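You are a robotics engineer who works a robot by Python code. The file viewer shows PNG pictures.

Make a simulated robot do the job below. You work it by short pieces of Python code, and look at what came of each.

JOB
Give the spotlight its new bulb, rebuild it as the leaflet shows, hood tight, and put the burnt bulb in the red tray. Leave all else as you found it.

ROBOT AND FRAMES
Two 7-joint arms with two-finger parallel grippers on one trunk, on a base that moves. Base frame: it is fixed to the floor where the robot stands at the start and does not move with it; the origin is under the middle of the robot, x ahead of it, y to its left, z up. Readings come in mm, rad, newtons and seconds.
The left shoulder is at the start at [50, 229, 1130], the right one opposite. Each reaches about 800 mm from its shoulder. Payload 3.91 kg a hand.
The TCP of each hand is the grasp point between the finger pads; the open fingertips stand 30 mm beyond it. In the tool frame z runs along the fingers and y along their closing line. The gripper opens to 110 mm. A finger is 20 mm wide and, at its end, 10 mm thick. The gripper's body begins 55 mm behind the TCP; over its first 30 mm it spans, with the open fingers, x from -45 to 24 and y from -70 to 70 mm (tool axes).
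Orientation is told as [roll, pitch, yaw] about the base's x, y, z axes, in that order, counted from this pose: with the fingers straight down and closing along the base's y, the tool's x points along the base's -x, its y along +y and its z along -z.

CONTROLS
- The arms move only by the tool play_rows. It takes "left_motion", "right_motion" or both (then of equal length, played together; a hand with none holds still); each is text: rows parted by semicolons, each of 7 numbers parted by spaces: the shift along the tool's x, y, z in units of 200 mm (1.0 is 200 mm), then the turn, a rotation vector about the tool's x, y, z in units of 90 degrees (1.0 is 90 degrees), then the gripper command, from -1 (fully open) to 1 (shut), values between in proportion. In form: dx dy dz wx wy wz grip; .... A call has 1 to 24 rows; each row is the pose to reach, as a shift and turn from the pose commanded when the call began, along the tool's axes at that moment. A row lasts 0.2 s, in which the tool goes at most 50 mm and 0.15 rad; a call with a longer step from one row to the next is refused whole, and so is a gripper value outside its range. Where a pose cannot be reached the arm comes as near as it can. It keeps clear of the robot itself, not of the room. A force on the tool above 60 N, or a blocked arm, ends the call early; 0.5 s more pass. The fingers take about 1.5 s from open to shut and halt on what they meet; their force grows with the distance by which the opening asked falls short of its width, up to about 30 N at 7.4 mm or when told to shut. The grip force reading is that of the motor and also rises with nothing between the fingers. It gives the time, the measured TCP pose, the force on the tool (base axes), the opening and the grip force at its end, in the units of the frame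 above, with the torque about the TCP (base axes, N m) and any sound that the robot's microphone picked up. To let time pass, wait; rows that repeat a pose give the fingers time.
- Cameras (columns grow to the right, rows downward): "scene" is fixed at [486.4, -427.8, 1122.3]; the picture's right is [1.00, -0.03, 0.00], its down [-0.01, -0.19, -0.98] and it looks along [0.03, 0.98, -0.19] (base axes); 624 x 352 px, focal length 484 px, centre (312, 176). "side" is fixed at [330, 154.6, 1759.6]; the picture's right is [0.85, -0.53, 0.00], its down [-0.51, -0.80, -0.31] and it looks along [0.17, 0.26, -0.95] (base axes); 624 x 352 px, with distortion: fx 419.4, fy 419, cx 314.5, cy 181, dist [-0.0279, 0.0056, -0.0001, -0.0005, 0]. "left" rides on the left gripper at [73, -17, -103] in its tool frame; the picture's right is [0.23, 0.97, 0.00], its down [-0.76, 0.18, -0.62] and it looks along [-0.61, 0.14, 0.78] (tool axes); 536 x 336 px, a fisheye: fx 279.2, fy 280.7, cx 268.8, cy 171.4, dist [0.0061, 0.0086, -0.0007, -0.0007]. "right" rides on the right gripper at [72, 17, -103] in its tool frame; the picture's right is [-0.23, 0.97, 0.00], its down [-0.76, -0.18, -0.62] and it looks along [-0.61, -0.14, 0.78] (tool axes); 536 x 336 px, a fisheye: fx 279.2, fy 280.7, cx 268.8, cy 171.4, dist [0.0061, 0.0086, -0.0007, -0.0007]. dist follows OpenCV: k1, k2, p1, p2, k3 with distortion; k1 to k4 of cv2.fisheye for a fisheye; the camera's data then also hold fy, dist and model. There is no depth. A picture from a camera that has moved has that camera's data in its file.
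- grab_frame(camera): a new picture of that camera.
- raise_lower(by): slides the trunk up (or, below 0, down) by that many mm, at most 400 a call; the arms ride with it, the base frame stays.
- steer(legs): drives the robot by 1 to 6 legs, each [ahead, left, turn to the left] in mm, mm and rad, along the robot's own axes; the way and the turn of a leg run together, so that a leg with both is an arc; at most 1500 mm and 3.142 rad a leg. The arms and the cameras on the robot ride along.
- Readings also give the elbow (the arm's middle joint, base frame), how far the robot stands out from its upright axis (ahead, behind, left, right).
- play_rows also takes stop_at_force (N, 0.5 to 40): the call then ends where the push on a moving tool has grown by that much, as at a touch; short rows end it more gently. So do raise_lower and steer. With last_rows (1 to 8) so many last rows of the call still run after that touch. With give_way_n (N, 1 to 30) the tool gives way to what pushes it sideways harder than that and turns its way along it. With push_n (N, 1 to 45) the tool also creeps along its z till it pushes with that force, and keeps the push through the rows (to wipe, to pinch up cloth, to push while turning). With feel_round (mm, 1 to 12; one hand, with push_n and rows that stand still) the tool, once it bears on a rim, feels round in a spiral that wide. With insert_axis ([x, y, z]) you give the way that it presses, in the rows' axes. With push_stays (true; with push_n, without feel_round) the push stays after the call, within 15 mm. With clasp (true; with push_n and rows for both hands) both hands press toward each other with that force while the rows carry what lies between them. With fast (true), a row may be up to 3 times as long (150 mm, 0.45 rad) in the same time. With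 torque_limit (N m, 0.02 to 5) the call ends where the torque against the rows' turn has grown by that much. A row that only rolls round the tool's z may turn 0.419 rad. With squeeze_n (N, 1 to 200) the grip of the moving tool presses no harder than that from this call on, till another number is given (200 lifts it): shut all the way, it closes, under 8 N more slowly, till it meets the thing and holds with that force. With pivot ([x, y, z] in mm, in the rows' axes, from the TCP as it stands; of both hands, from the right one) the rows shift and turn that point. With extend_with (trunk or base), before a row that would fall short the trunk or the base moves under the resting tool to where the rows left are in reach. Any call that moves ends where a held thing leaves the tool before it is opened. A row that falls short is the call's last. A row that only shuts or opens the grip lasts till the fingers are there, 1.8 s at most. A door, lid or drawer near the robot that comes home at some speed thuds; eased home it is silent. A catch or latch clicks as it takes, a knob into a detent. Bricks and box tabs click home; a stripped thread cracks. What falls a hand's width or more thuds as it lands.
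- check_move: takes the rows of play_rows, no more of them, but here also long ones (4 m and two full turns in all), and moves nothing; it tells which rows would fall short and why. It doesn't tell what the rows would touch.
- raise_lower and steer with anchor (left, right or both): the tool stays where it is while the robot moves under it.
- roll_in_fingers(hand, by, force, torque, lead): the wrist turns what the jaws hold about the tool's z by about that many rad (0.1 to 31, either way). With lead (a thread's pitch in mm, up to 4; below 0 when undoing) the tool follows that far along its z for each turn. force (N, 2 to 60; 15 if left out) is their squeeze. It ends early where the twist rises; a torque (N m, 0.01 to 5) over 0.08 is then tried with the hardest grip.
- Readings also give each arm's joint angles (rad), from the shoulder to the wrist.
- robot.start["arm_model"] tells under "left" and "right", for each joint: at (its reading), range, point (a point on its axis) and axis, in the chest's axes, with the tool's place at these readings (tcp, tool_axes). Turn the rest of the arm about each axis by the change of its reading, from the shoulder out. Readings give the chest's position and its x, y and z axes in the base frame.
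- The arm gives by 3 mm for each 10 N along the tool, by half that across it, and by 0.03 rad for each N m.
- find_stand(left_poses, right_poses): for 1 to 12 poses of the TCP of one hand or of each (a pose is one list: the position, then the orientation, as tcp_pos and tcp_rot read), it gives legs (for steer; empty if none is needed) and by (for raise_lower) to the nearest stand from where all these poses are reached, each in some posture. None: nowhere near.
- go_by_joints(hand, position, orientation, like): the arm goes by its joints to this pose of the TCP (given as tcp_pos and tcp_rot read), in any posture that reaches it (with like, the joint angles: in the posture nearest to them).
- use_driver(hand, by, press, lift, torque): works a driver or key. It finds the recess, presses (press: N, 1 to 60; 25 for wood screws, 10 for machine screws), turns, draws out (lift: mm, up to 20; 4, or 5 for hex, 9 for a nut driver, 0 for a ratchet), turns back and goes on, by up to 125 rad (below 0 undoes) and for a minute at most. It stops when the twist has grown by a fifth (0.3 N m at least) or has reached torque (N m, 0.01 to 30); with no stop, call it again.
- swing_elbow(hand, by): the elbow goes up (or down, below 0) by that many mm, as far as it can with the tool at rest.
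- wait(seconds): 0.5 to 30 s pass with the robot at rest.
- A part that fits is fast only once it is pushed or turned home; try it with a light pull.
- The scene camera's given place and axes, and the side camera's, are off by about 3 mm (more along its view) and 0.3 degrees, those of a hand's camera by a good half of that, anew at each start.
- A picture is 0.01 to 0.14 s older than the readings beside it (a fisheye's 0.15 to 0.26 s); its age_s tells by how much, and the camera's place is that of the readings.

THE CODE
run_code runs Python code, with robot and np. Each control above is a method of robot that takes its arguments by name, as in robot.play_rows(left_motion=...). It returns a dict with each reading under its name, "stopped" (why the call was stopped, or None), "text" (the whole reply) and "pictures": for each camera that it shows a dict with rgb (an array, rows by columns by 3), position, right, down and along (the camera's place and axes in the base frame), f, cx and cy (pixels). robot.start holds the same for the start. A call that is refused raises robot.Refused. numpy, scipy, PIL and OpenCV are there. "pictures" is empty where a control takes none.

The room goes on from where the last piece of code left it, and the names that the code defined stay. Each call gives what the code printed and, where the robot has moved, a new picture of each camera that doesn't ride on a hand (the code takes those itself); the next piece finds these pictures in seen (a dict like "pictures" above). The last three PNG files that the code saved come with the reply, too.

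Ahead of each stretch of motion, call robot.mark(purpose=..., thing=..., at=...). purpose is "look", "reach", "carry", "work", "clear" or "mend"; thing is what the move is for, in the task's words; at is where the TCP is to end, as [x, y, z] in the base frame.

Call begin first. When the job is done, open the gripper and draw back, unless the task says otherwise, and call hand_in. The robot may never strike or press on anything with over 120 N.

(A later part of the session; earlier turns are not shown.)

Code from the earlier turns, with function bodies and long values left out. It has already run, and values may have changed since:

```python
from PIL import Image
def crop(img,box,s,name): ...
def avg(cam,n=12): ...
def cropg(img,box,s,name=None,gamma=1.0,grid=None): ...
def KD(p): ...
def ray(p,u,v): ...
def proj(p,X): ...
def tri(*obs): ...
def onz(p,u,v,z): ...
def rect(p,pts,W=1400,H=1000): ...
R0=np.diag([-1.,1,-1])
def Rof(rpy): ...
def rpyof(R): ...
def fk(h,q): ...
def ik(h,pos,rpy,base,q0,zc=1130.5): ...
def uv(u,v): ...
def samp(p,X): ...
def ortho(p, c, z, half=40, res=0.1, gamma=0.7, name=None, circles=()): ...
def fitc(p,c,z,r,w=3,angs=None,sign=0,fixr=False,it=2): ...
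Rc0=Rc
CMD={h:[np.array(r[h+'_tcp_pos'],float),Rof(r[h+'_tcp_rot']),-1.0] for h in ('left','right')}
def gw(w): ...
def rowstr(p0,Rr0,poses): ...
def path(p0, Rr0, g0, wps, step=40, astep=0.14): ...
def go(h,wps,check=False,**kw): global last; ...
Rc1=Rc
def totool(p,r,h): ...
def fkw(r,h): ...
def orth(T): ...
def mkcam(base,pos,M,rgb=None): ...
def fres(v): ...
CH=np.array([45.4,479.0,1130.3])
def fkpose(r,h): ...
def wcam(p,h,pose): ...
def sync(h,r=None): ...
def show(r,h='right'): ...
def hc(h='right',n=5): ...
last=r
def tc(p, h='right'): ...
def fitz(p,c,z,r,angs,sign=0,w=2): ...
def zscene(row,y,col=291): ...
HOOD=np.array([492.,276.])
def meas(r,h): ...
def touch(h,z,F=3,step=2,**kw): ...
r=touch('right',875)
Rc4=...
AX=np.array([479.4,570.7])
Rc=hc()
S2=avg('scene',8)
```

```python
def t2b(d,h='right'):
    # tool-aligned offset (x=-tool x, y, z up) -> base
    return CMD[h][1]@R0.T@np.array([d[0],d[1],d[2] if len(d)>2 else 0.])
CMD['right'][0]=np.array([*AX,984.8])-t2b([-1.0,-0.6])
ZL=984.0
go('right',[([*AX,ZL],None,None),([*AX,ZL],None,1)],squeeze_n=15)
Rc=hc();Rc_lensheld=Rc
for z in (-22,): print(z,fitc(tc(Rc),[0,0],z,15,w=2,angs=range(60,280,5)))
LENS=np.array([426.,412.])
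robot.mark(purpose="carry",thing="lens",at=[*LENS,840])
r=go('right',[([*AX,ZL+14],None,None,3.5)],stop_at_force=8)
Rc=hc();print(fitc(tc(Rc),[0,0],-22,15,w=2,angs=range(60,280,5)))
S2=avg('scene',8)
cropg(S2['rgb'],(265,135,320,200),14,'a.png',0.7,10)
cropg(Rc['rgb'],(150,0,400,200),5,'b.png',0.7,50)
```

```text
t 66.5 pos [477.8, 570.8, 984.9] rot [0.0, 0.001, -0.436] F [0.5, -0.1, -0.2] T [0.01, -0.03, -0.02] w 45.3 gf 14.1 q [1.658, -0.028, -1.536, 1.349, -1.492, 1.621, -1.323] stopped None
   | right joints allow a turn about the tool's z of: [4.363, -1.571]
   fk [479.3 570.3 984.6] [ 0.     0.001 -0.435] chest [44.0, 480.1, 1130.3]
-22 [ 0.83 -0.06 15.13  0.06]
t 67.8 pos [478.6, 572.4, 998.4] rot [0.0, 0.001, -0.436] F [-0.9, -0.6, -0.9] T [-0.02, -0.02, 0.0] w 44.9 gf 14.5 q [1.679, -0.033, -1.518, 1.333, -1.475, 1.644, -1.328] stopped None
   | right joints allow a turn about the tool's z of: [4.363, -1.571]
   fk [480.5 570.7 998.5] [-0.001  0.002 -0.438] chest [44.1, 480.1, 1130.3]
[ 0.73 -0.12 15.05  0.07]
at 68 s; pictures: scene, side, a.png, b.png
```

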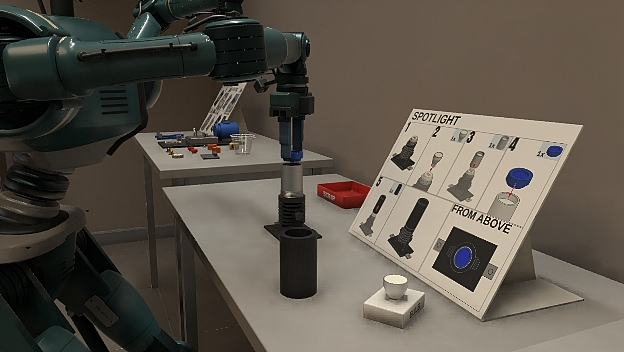

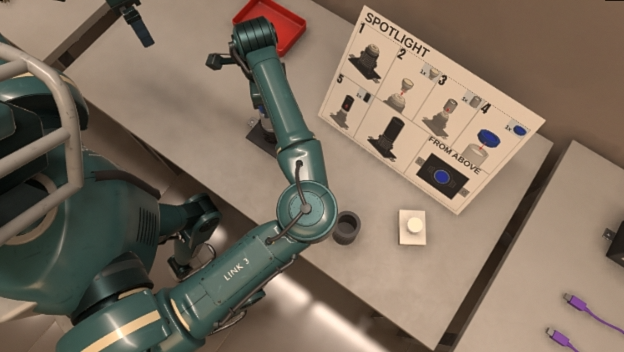

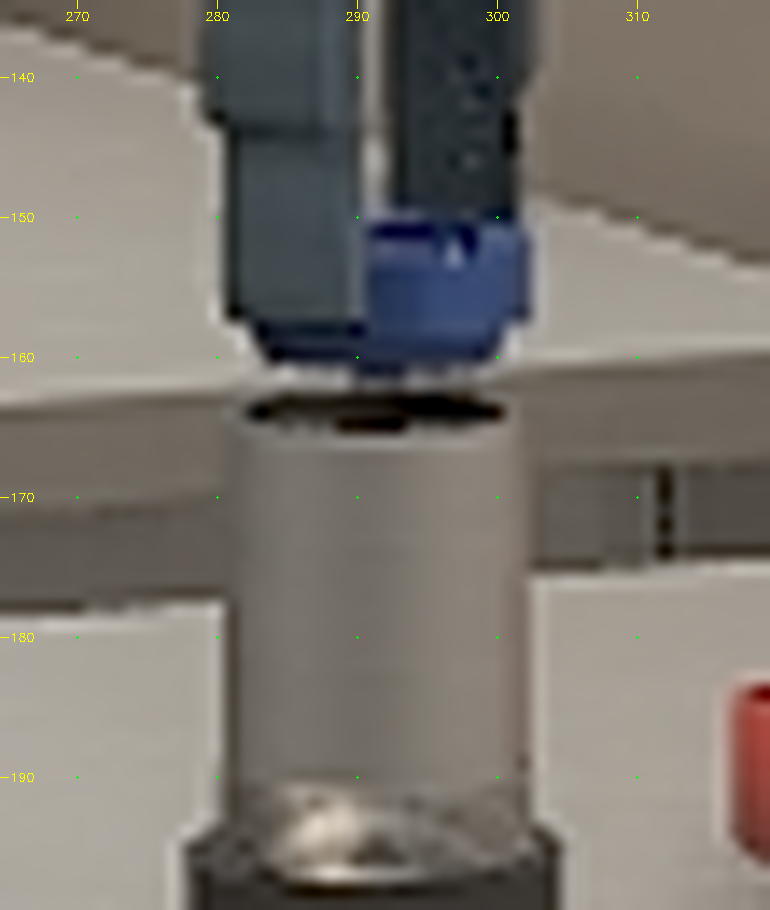

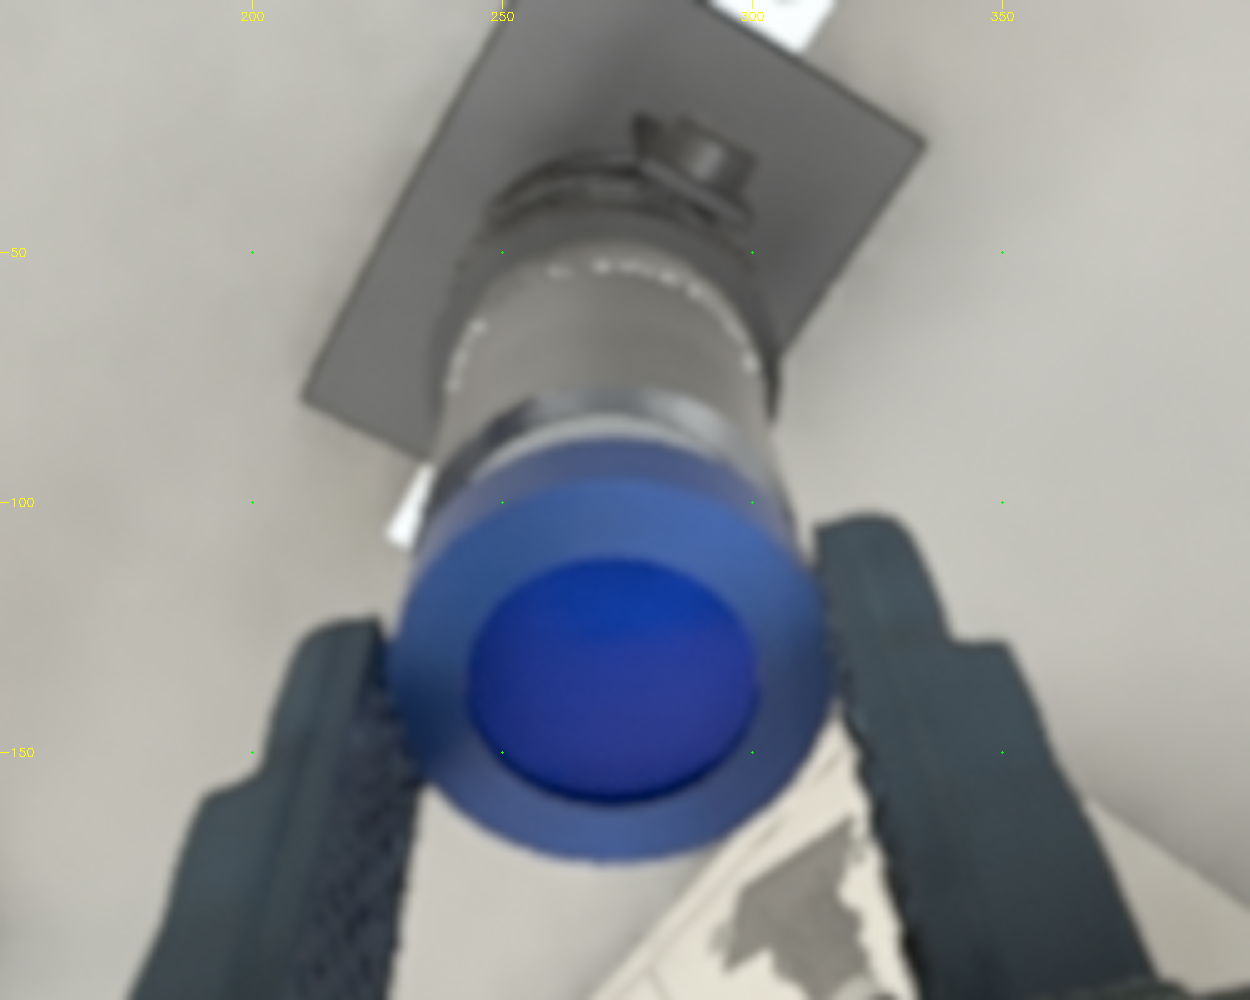

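```python
Rc_lens14=Rc
go('right',[([477,560,1008],None,None),([466,525,1005],None,None),([440,450,945],None,None,48),([*LENS,885],None,None),([*LENS,848],None,None,19)])
r=touch('right',832,F=2.5,step=1.6)
if r['stopped']:
    ZLT=CMD['right'][0][2];print('ZLT',ZLT)
    robot.mark(purpose="clear",thing="lens",at=[*LENS,880])
    go('right',[([*LENS,ZLT],None,gw(62))])
    Rc=hc();Rc_lenstable=Rc;print(fitc(tc(Rc),[0,0],-22,15,w=2,angs=range(60,280,5)))
    robot.mark(purpose="reach",thing="sleeve",at=[*AX,955])
    go('right',[([*LENS,870],None,None),([436,440,950],None,None,45),([460,510,1000],None,None,48),([*AX,1000],None,None,35)])
    Rc=hc();Rc6=Rc
    S2=avg('scene',8)
    cropg(S2['rgb'],(230,115,340,275),7,'a.png',0.7,10)
    cropg(Rc['rgb'],(150,0,400,200),5,'b.png',0.7,50)
    ortho(tc(Rc),[0,0],-49,name='c.png')
    print(fitc(tc(Rc),[0,0],-49,23,w=2,angs=range(-100,80,5)))
```

```text
t 70.0 pos [425.9, 413.3, 847.8] rot [0.0, 0.001, -0.436] F [-1.3, 0.2, -0.9] T [0.04, -0.03, -0.02] w 44.9 gf 13.8 q [1.436, 0.496, -1.723, 1.929, -1.758, 1.412, -1.244] stopped None
   | right joints allow a turn about the tool's z of: [4.538, -1.745]
   fk [427.4 412.4 848.1] [-0.001  0.002 -0.438] chest [44.1, 480.0, 1130.7]
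t 72.1 pos [426.4, 411.9, 839.6] rot [0.0, 0.001, -0.436] F [-0.6, -0.9, 0.1] T [0.02, 0.0, 0.01] w 44.9 gf 13.7 q [1.421, 0.496, -1.735, 1.92, -1.777, 1.398, -1.248] stopped stopped in row 8 (right hand): the force on the tool changed by as much as was asked; the commanded pose now lies on the row's line, as far along as the tool got
   | right joints allow a turn about the tool's z of: [4.538, -1.745]
   | stopped in row 8 (right hand): the force on the tool changed by as much as was asked; the commanded pose now lies on the row's line, as far along as the tool got
   fk [427.9 411.2 839. ] [-0.001  0.001 -0.438] chest [44.0, 480.1, 1130.7]
ZLT 839.3149640246664
t 72.6 pos [426.5, 411.9, 839.6] rot [0.0, 0.001, -0.436] F [-0.2, 0.2, 0.4] T [0.0, 0.05, -0.03] w 61.8 gf 0.2 q [1.421, 0.496, -1.735, 1.92, -1.777, 1.398, -1.248] stopped None
   | left_mean force: [-0.16, -0.07, -0.4]
   | right_mean force: [-0.01, 0.1, -0.09]
   | right joints allow a turn about the tool's z of: [4.538, -1.745]
   fk [427.9 411.2 839. ] [-0.001  0.001 -0.438] chest [44.0, 480.1, 1130.7]
[ 1.07 -0.1  15.26  0.04]
t 74.5 pos [478.4, 570.9, 1000.3] rot [-0.004, 0.002, -0.436] F [-0.3, 0.2, -0.5] T [-0.01, 0.0, -0.03] w 61.8 gf 0.1 q [1.677, -0.033, -1.513, 1.332, -1.477, 1.651, -1.33] stopped None
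   | right joints allow a turn about the tool's z of: [4.363, -1.571]
   fk [480.4 570.1 999.2] [-0.003  0.003 -0.437] chest [44.0, 480.1, 1130.7]
[-1.5  -0.11 21.55  0.16]
at 74 s; pictures: scene, side, a.png, b.png, c.png
```

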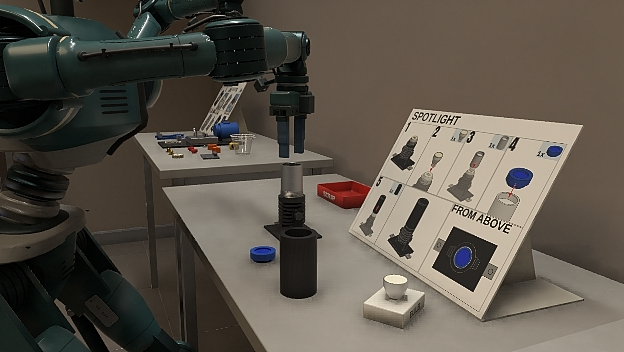

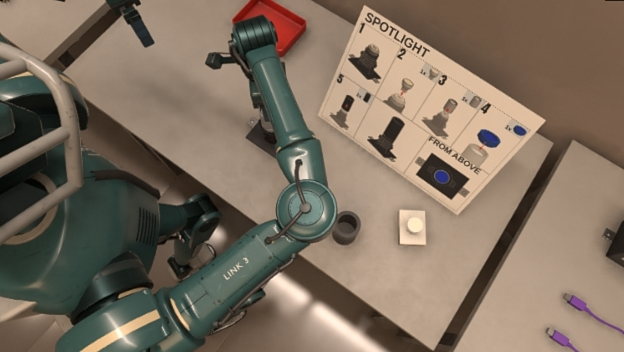

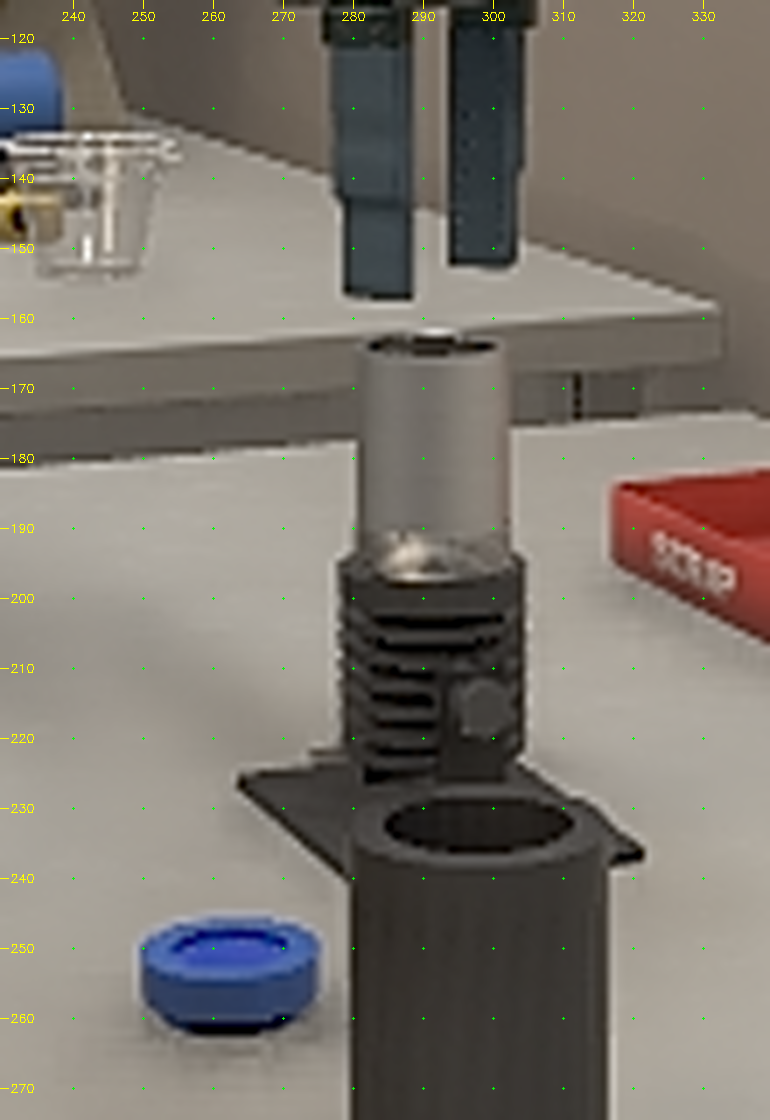

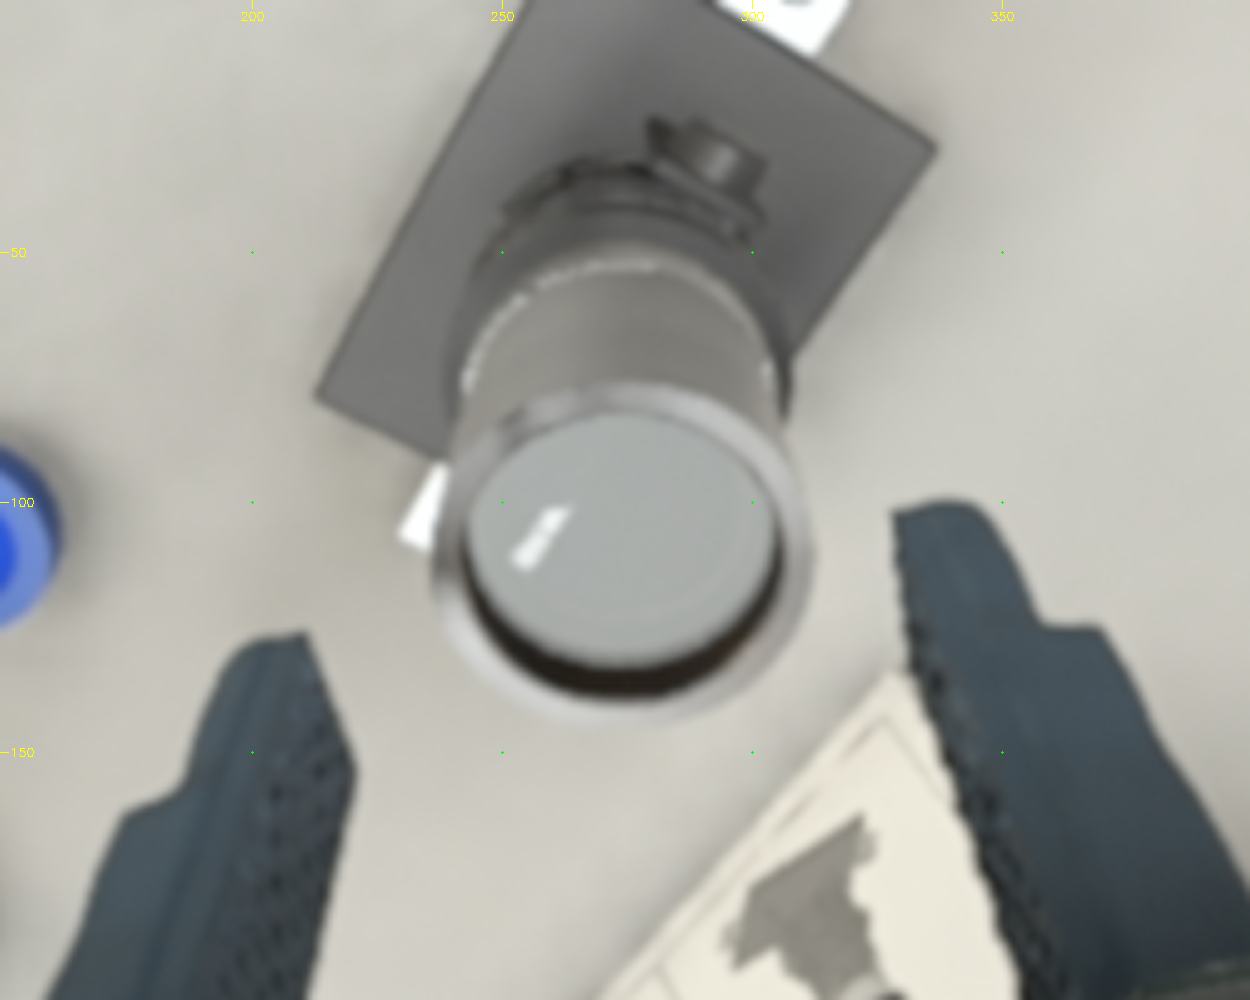

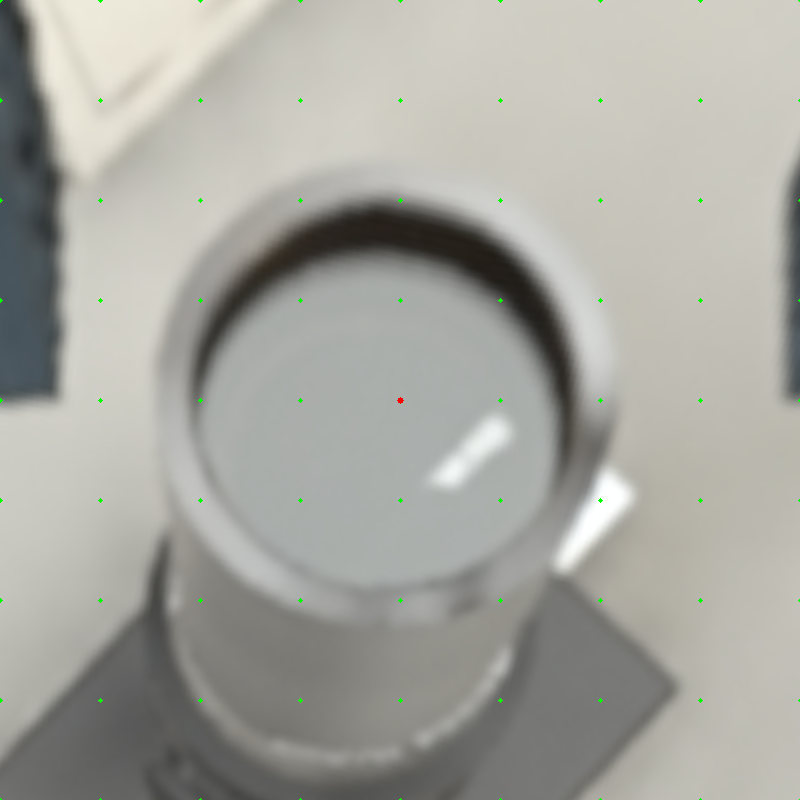

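```python
print(fitc(tc(Rc6),[0.7,1.4],-49,19.3,w=1.5,angs=range(-90,70,5),sign=1))
CMD['right'][0]=np.array([*AX,1000])-t2b([0.3,1.0])
ZS=952.
go('right',[([*AX,ZS],None,gw(58),24),([*AX,ZS],None,1)],squeeze_n=18)
Rc=hc();Rc_slheld=Rc
print(fitc(tc(Rc),[0,0],-1,19.3,w=2,angs=range(-90,70,5),sign=1))
SLV=np.array([549.,429.])
robot.mark(purpose="carry",thing="sleeve",at=[*SLV,855])
r=go('right',[([*AX,ZS+16],None,None,4)],stop_at_force=8)
Rc=hc();Rc_sl16=Rc;print(fitc(tc(Rc),[0,0],-1,19.3,w=2,angs=range(-90,70,5),sign=1))
S2=avg('scene',8)
cropg(S2['rgb'],(265,135,320,205),14,'a.png',0.7,10)
cropg(Rc['rgb'],(150,0,400,220),5,'b.png',0.7,50)
```

```text
[ 0.83  1.22 18.99  0.05]
t 76.4 pos [479.0, 571.0, 950.6] rot [-0.004, 0.004, -0.436] F [-0.1, -2.0, 0.5] T [-0.05, -0.02, 0.0] w 45.6 gf 18.0 q [1.602, -0.03, -1.574, 1.351, -1.536, 1.576, -1.321] stopped None
   | right joints allow a turn about the tool's z of: [4.363, -1.571]
   fk [479.8 571.  951.3] [-0.003  0.003 -0.437] chest [43.9, 479.7, 1130.7]
[ 0.45  0.14 18.86  0.27]
t 77.6 pos [480.4, 572.6, 968.3] rot [-0.002, 0.004, -0.436] F [0.7, 0.6, -0.6] T [-0.02, -0.01, -0.01] w 45.5 gf 17.7 q [1.628, -0.033, -1.552, 1.342, -1.515, 1.602, -1.326] stopped None
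   | right joints allow a turn about the tool's z of: [4.363, -1.571]
   fk [480.5 571.6 968.2] [-0.003  0.003 -0.436] chest [44.0, 480.1, 1130.7]
[ 0.86  0.26 18.94  0.19]
at 78 s; pictures: scene, side, a.png, b.png
```

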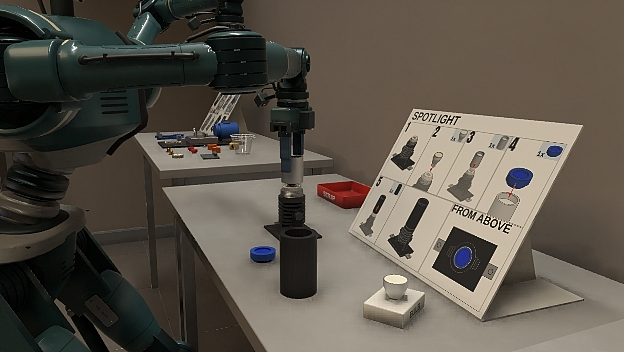

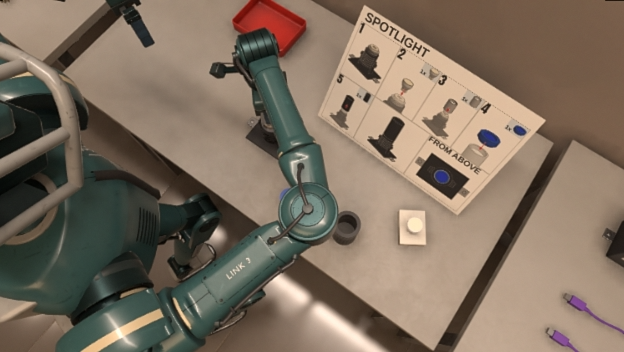

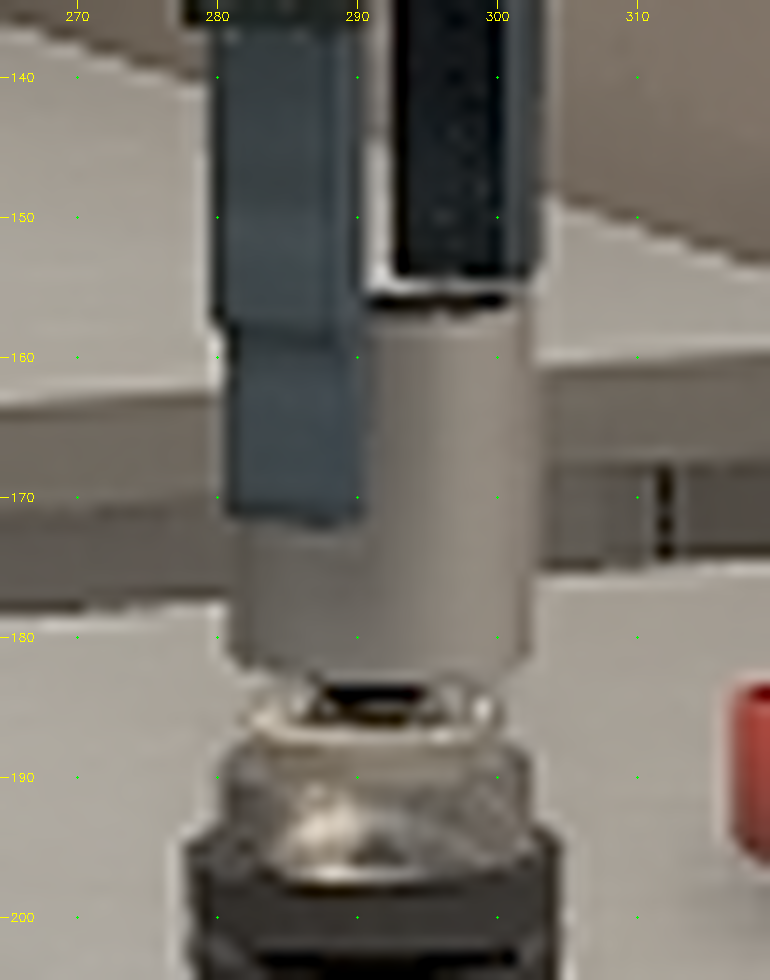

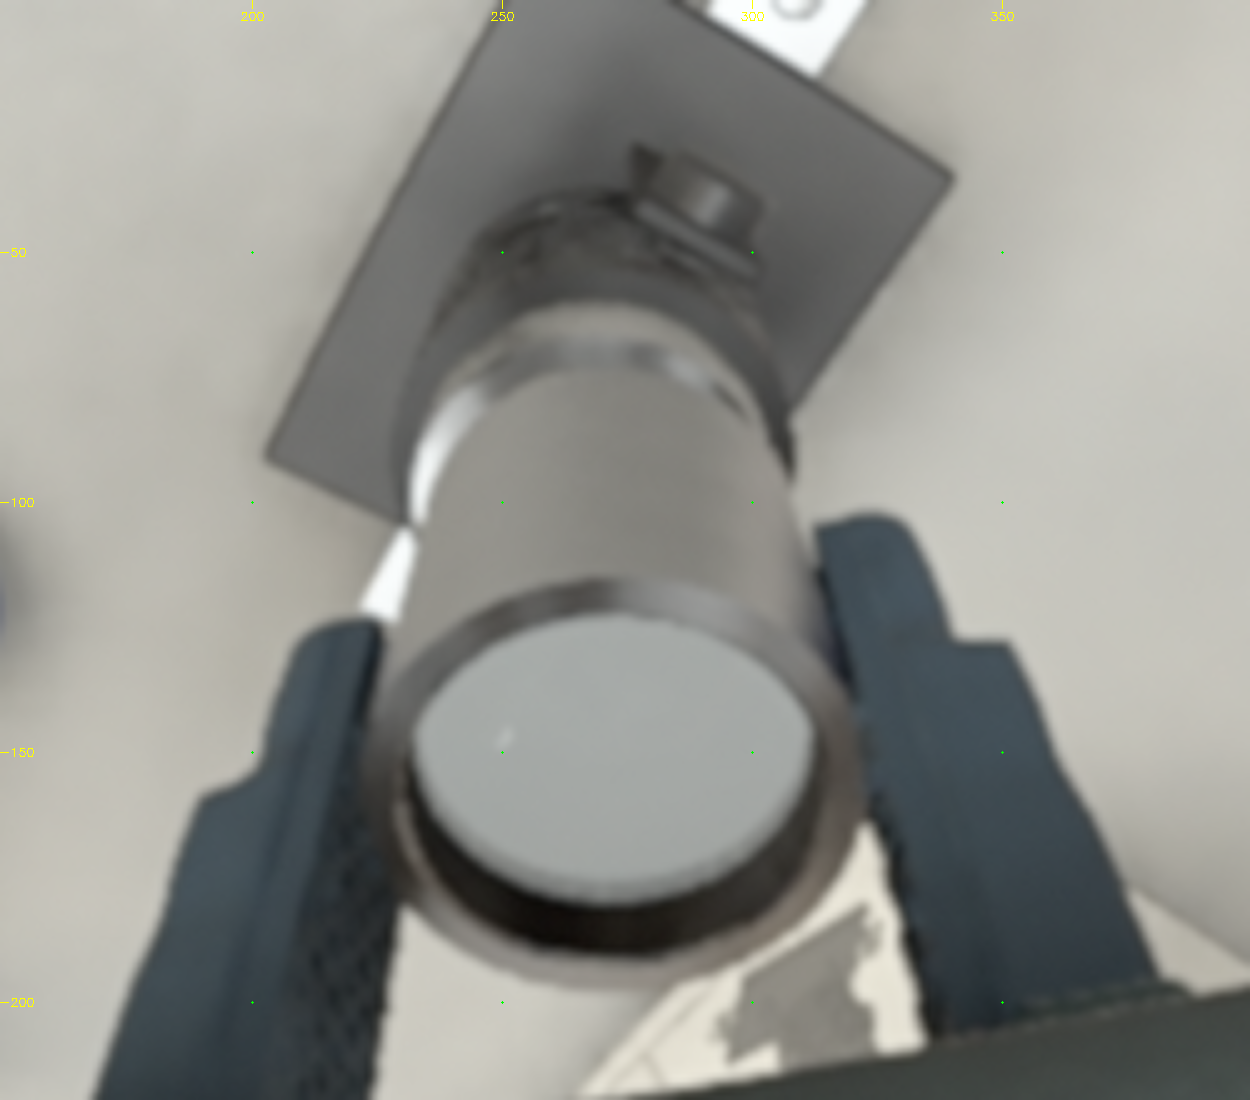

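```python
CMD['right'][0]=CMD['right'][0]+np.array([0.3,0.6,0])
go('right',[([*AX,1006],None,None,13),([484,560,1014],None,None),([500,528,1010],None,None),([533,462,950],None,None,48),([*SLV,898],None,None),([*SLV,862],None,None,18)])
r=touch('right',845,F=2.5,step=1.7)
if r['stopped']:
    ZST=CMD['right'][0][2];print('ZST',ZST)
    robot.mark(purpose="clear",thing="sleeve",at=[*SLV,910])
    go('right',[([*SLV,ZST],None,gw(62))])
    Rc=hc();Rc_sltable=Rc;print(fitc(tc(Rc),[0,0],-1,19.3,w=2,angs=range(-90,70,5),sign=1))
S2=avg('scene',10);D2=avg('side',10);Lc=avg('left',8)
a=cropg(S2['rgb'],(265,155,320,210),14,None,0.7,10)
b=cropg(D2['rgb'],(243,92,298,147),14,None,0.7,10)
Image.fromarray(np.hstack([a,b])).save('a.png')
cropg(Rc['rgb'],(0,0,536,336),2.5,'b.png',0.7,50)
cropg(Lc['rgb'],(0,40,200,180),6,'c.png',0.7,50)
```

```text
t 80.3 pos [551.5, 430.8, 859.3] rot [-0.002, 0.002, -0.436] F [-0.7, -0.8, -0.9] T [-0.02, -0.01, -0.02] w 45.5 gf 17.5 q [1.447, 0.307, -1.646, 1.375, -1.663, 1.44, -1.623] stopped None
   | right joints allow a turn about the tool's z of: [4.887, -1.222]
   fk [551.9 429.1 859.9] [-0.002  0.003 -0.437] chest [44.0, 480.1, 1130.7]
t 82.0 pos [550.0, 429.6, 853.6] rot [-0.002, 0.004, -0.436] F [0.8, 0.7, -0.1] T [-0.01, -0.01, -0.01] w 45.5 gf 17.9 q [1.438, 0.305, -1.651, 1.372, -1.67, 1.431, -1.623] stopped stopped in row 6 (right hand): the force on the tool changed by as much as was asked; the commanded pose now lies on the row's line, as far along as the tool got
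   | right joints allow a turn about the tool's z of: [4.712, -1.222]
   | stopped in row 6 (right hand): the force on the tool changed by as much as was asked; the commanded pose now lies on the row's line, as far along as the tool got
   fk [551.3 429.4 854.2] [-0.002  0.002 -0.437] chest [44.0, 480.1, 1130.7]
ZST 853.9102444963594
t 82.6 pos [549.9, 429.6, 853.5] rot [-0.002, 0.004, -0.436] F [0.0, 0.8, -0.2] T [0.01, 0.01, 0.02] w 62.6 gf 0.0 q [1.438, 0.305, -1.651, 1.372, -1.67, 1.431, -1.623] stopped None
   | left_mean force: [0.11, 0.03, 0.22]
   | right_mean force: [0.06, 0.2, -0.06]
   | right joints allow a turn about the tool's z of: [4.712, -1.222]
   fk [551.3 429.4 854.2] [-0.002  0.002 -0.437] chest [44.0, 480.1, 1130.7]
[ 2.01 -0.38 18.08  0.13]
at 83 s; pictures: scene, side, a.png, b.png, c.png
```

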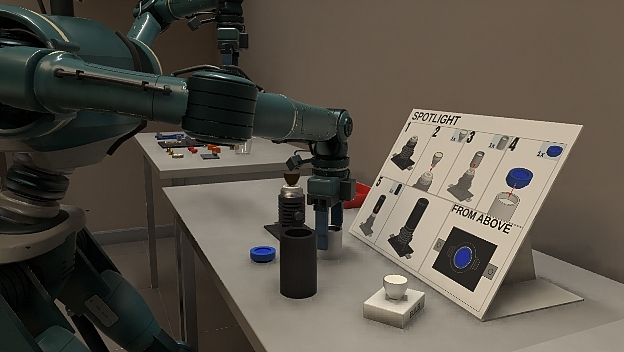

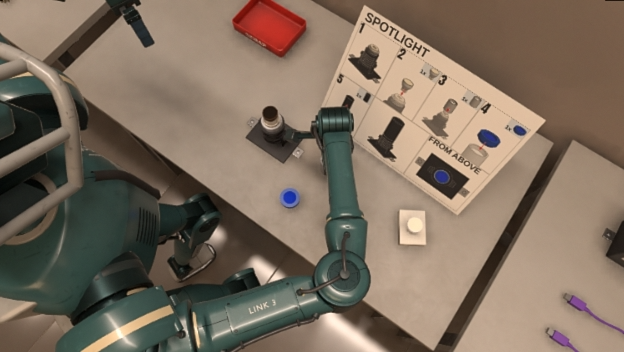

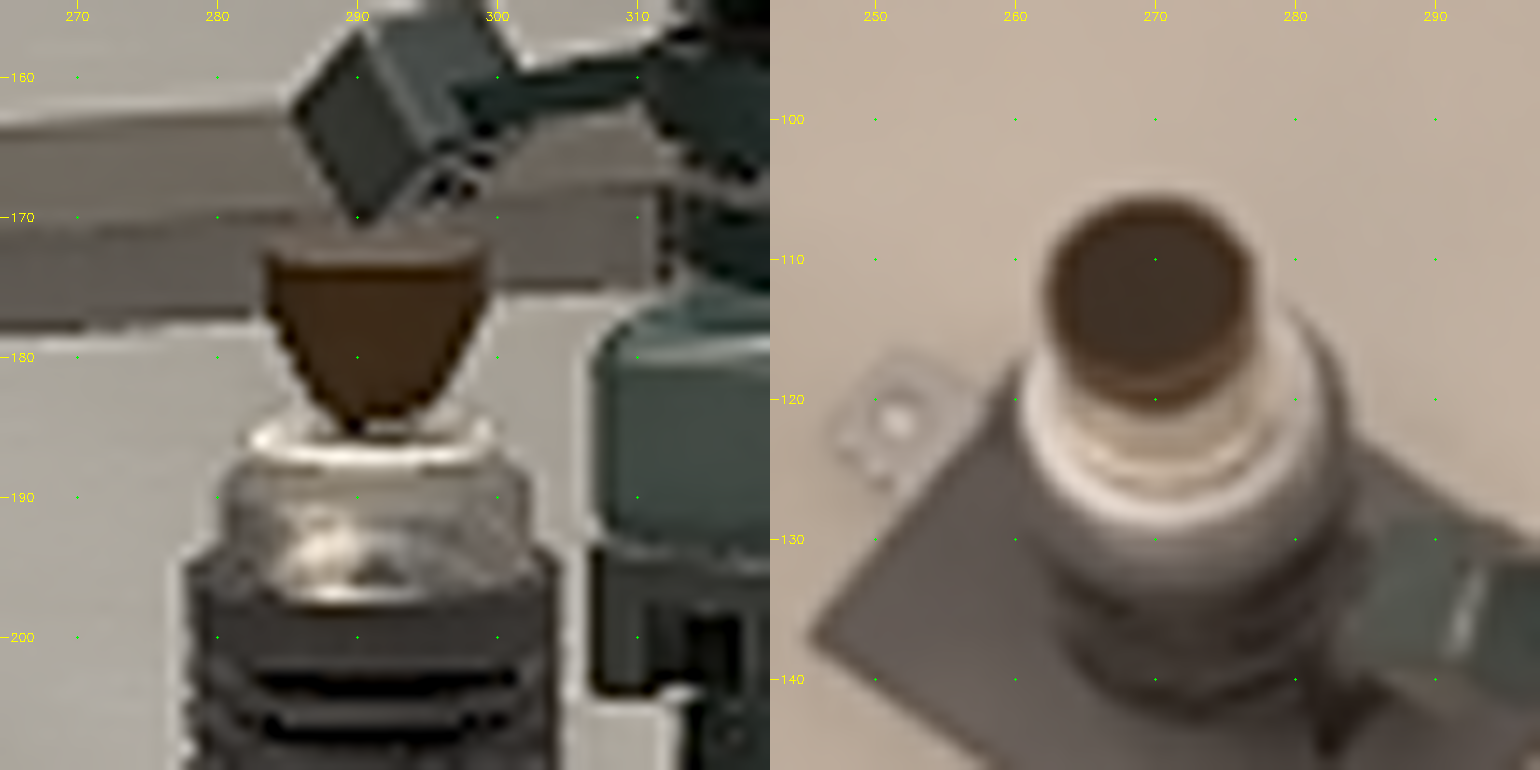

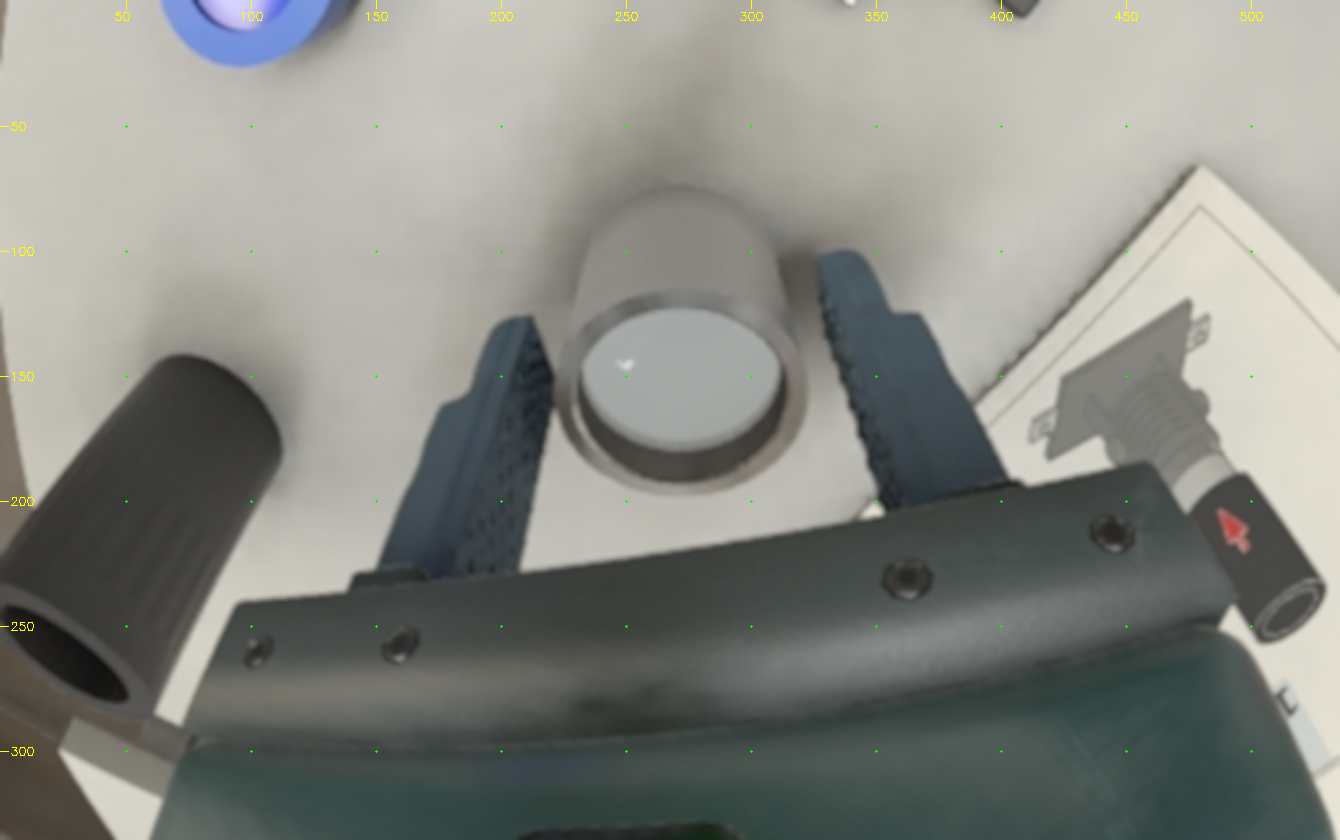

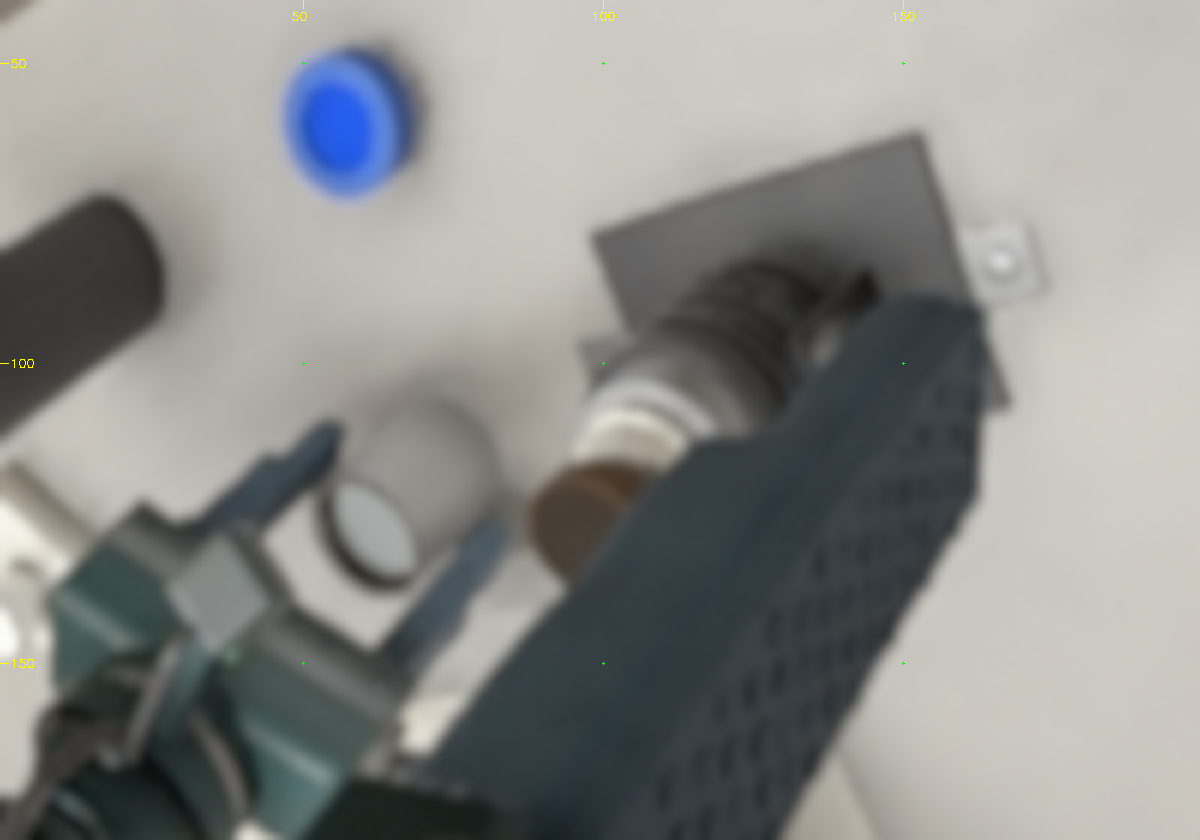

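```python
NB=np.array([625.5,204.5])
robot.mark(purpose="reach",thing="new bulb",at=[*NB,866])
go('right',[([*SLV,895],None,None,42),([560,400,915],None,None),([*NB,905],[0,0,-0.6],gw(56),45)])
Rc=hc(n=8);Rc7=Rc
cropg(Rc['rgb'],(170,10,380,180),6,'a.png',1.5,10)
ortho(tc(Rc),[0,0],-83,half=50,gamma=1.8,name='b.png')
S2=avg('scene',10);S_old=S2
cropg(S2['rgb'],(270,160,315,205),20,'c.png',0.7,10)
print('old top',zscene(172.2,570),'socket top',zscene(185.5,570))
base=(45.4,479,0.003)
q0=np.array(last['left_joint angles'])
for seed in ([1.6,0.7,-1.6,1.8,-1.6,1.6,-2.],[1.6,0.7,1.6,1.8,1.6,1.6,-2.],[1.8,1.2,-1.4,1.8,-1.2,1.6,-2.]):
  for yaw in (0,0.388,-1.18):
    q,e=ik('left',[*AX,1010],[0,0,yaw],base,np.array(seed));print(yaw,q.round(2),round(e,1))
    if e<1: print(np.array([CH+fk('left',q0+(q-q0)*t)[0] for t in np.linspace(0,1,9)]).round().T)
```

```text
t 84.6 pos [626.6, 204.5, 905.1] rot [0.003, 0.005, -0.597] F [0.2, -0.3, -0.4] T [0.02, -0.03, -0.01] w 56.6 gf 0.0 q [1.506, 0.651, -1.576, 1.138, -1.592, 1.508, -2.054] stopped None
   | right joints allow a turn about the tool's z of: [5.061, -0.873]
   fk [627.7 203.7 904.3] [ 0.004  0.006 -0.597] chest [44.0, 480.2, 1130.7]
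old top 933.8 socket top 905.2
0 [ 1.7   0.53 -1.5   1.78 -1.44  1.67 -1.88] 0.0
[[ 331.  343.  362.  387.  416.  442.  459.  470.  480.]
 [ 782.  816.  828.  814.  776.  721.  661.  608.  569.]
 [1140. 1124. 1096. 1066. 1041. 1025. 1017. 1012. 1010.]]
0.388 [ 1.71  0.53 -1.52  1.78 -1.43  1.66 -1.49] 0.0
[[ 331.  343.  362.  387.  416.  442.  459.  470.  480.]
 [ 782.  816.  828.  813.  775.  720.  660.  606.  569.]
 [1140. 1124. 1097. 1066. 1042. 1026. 1018. 1012. 1010.]]
-1.18 [ 1.52  0.5  -1.28  1.81 -1.57  1.84 -2.99] 9.0
0 [ 2.18 -0.39  2.56  1.23  0.9   1.62  2.73] 135.7
0.388 [ 2.22 -0.39  2.56  1.34  0.94  1.57  2.99] 136.3
-1.18 [ 2.18 -0.39  2.56  1.23  0.9   1.62  1.55] 135.7
0 [ 1.75  0.53 -1.58  1.78 -1.4   1.62 -1.89] 0.0
[[ 331.  343.  362.  388.  417.  442.  459.  469.  480.]
 [ 782.  816.  826.  810.  770.  714.  654.  603.  569.]
 [1140. 1124. 1097. 1067. 1043. 1028. 1019. 1013. 1010.]]
0.388 [ 1.77  0.53 -1.59  1.78 -1.39  1.61 -1.5 ] 0.0
[[ 331.  343.  362.  389.  418.  442.  458.  468.  480.]
 [ 782.  815.  826.  809.  768.  712.  652.  601.  569.]
 [1140. 1124. 1097. 1067. 1043. 1029. 1020. 1014. 1010.]]
-1.18 [ 1.52  0.5  -1.28  1.81 -1.57  1.84 -2.99] 9.0
at 85 s; pictures: scene, side, a.png, b.png, c.png
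```

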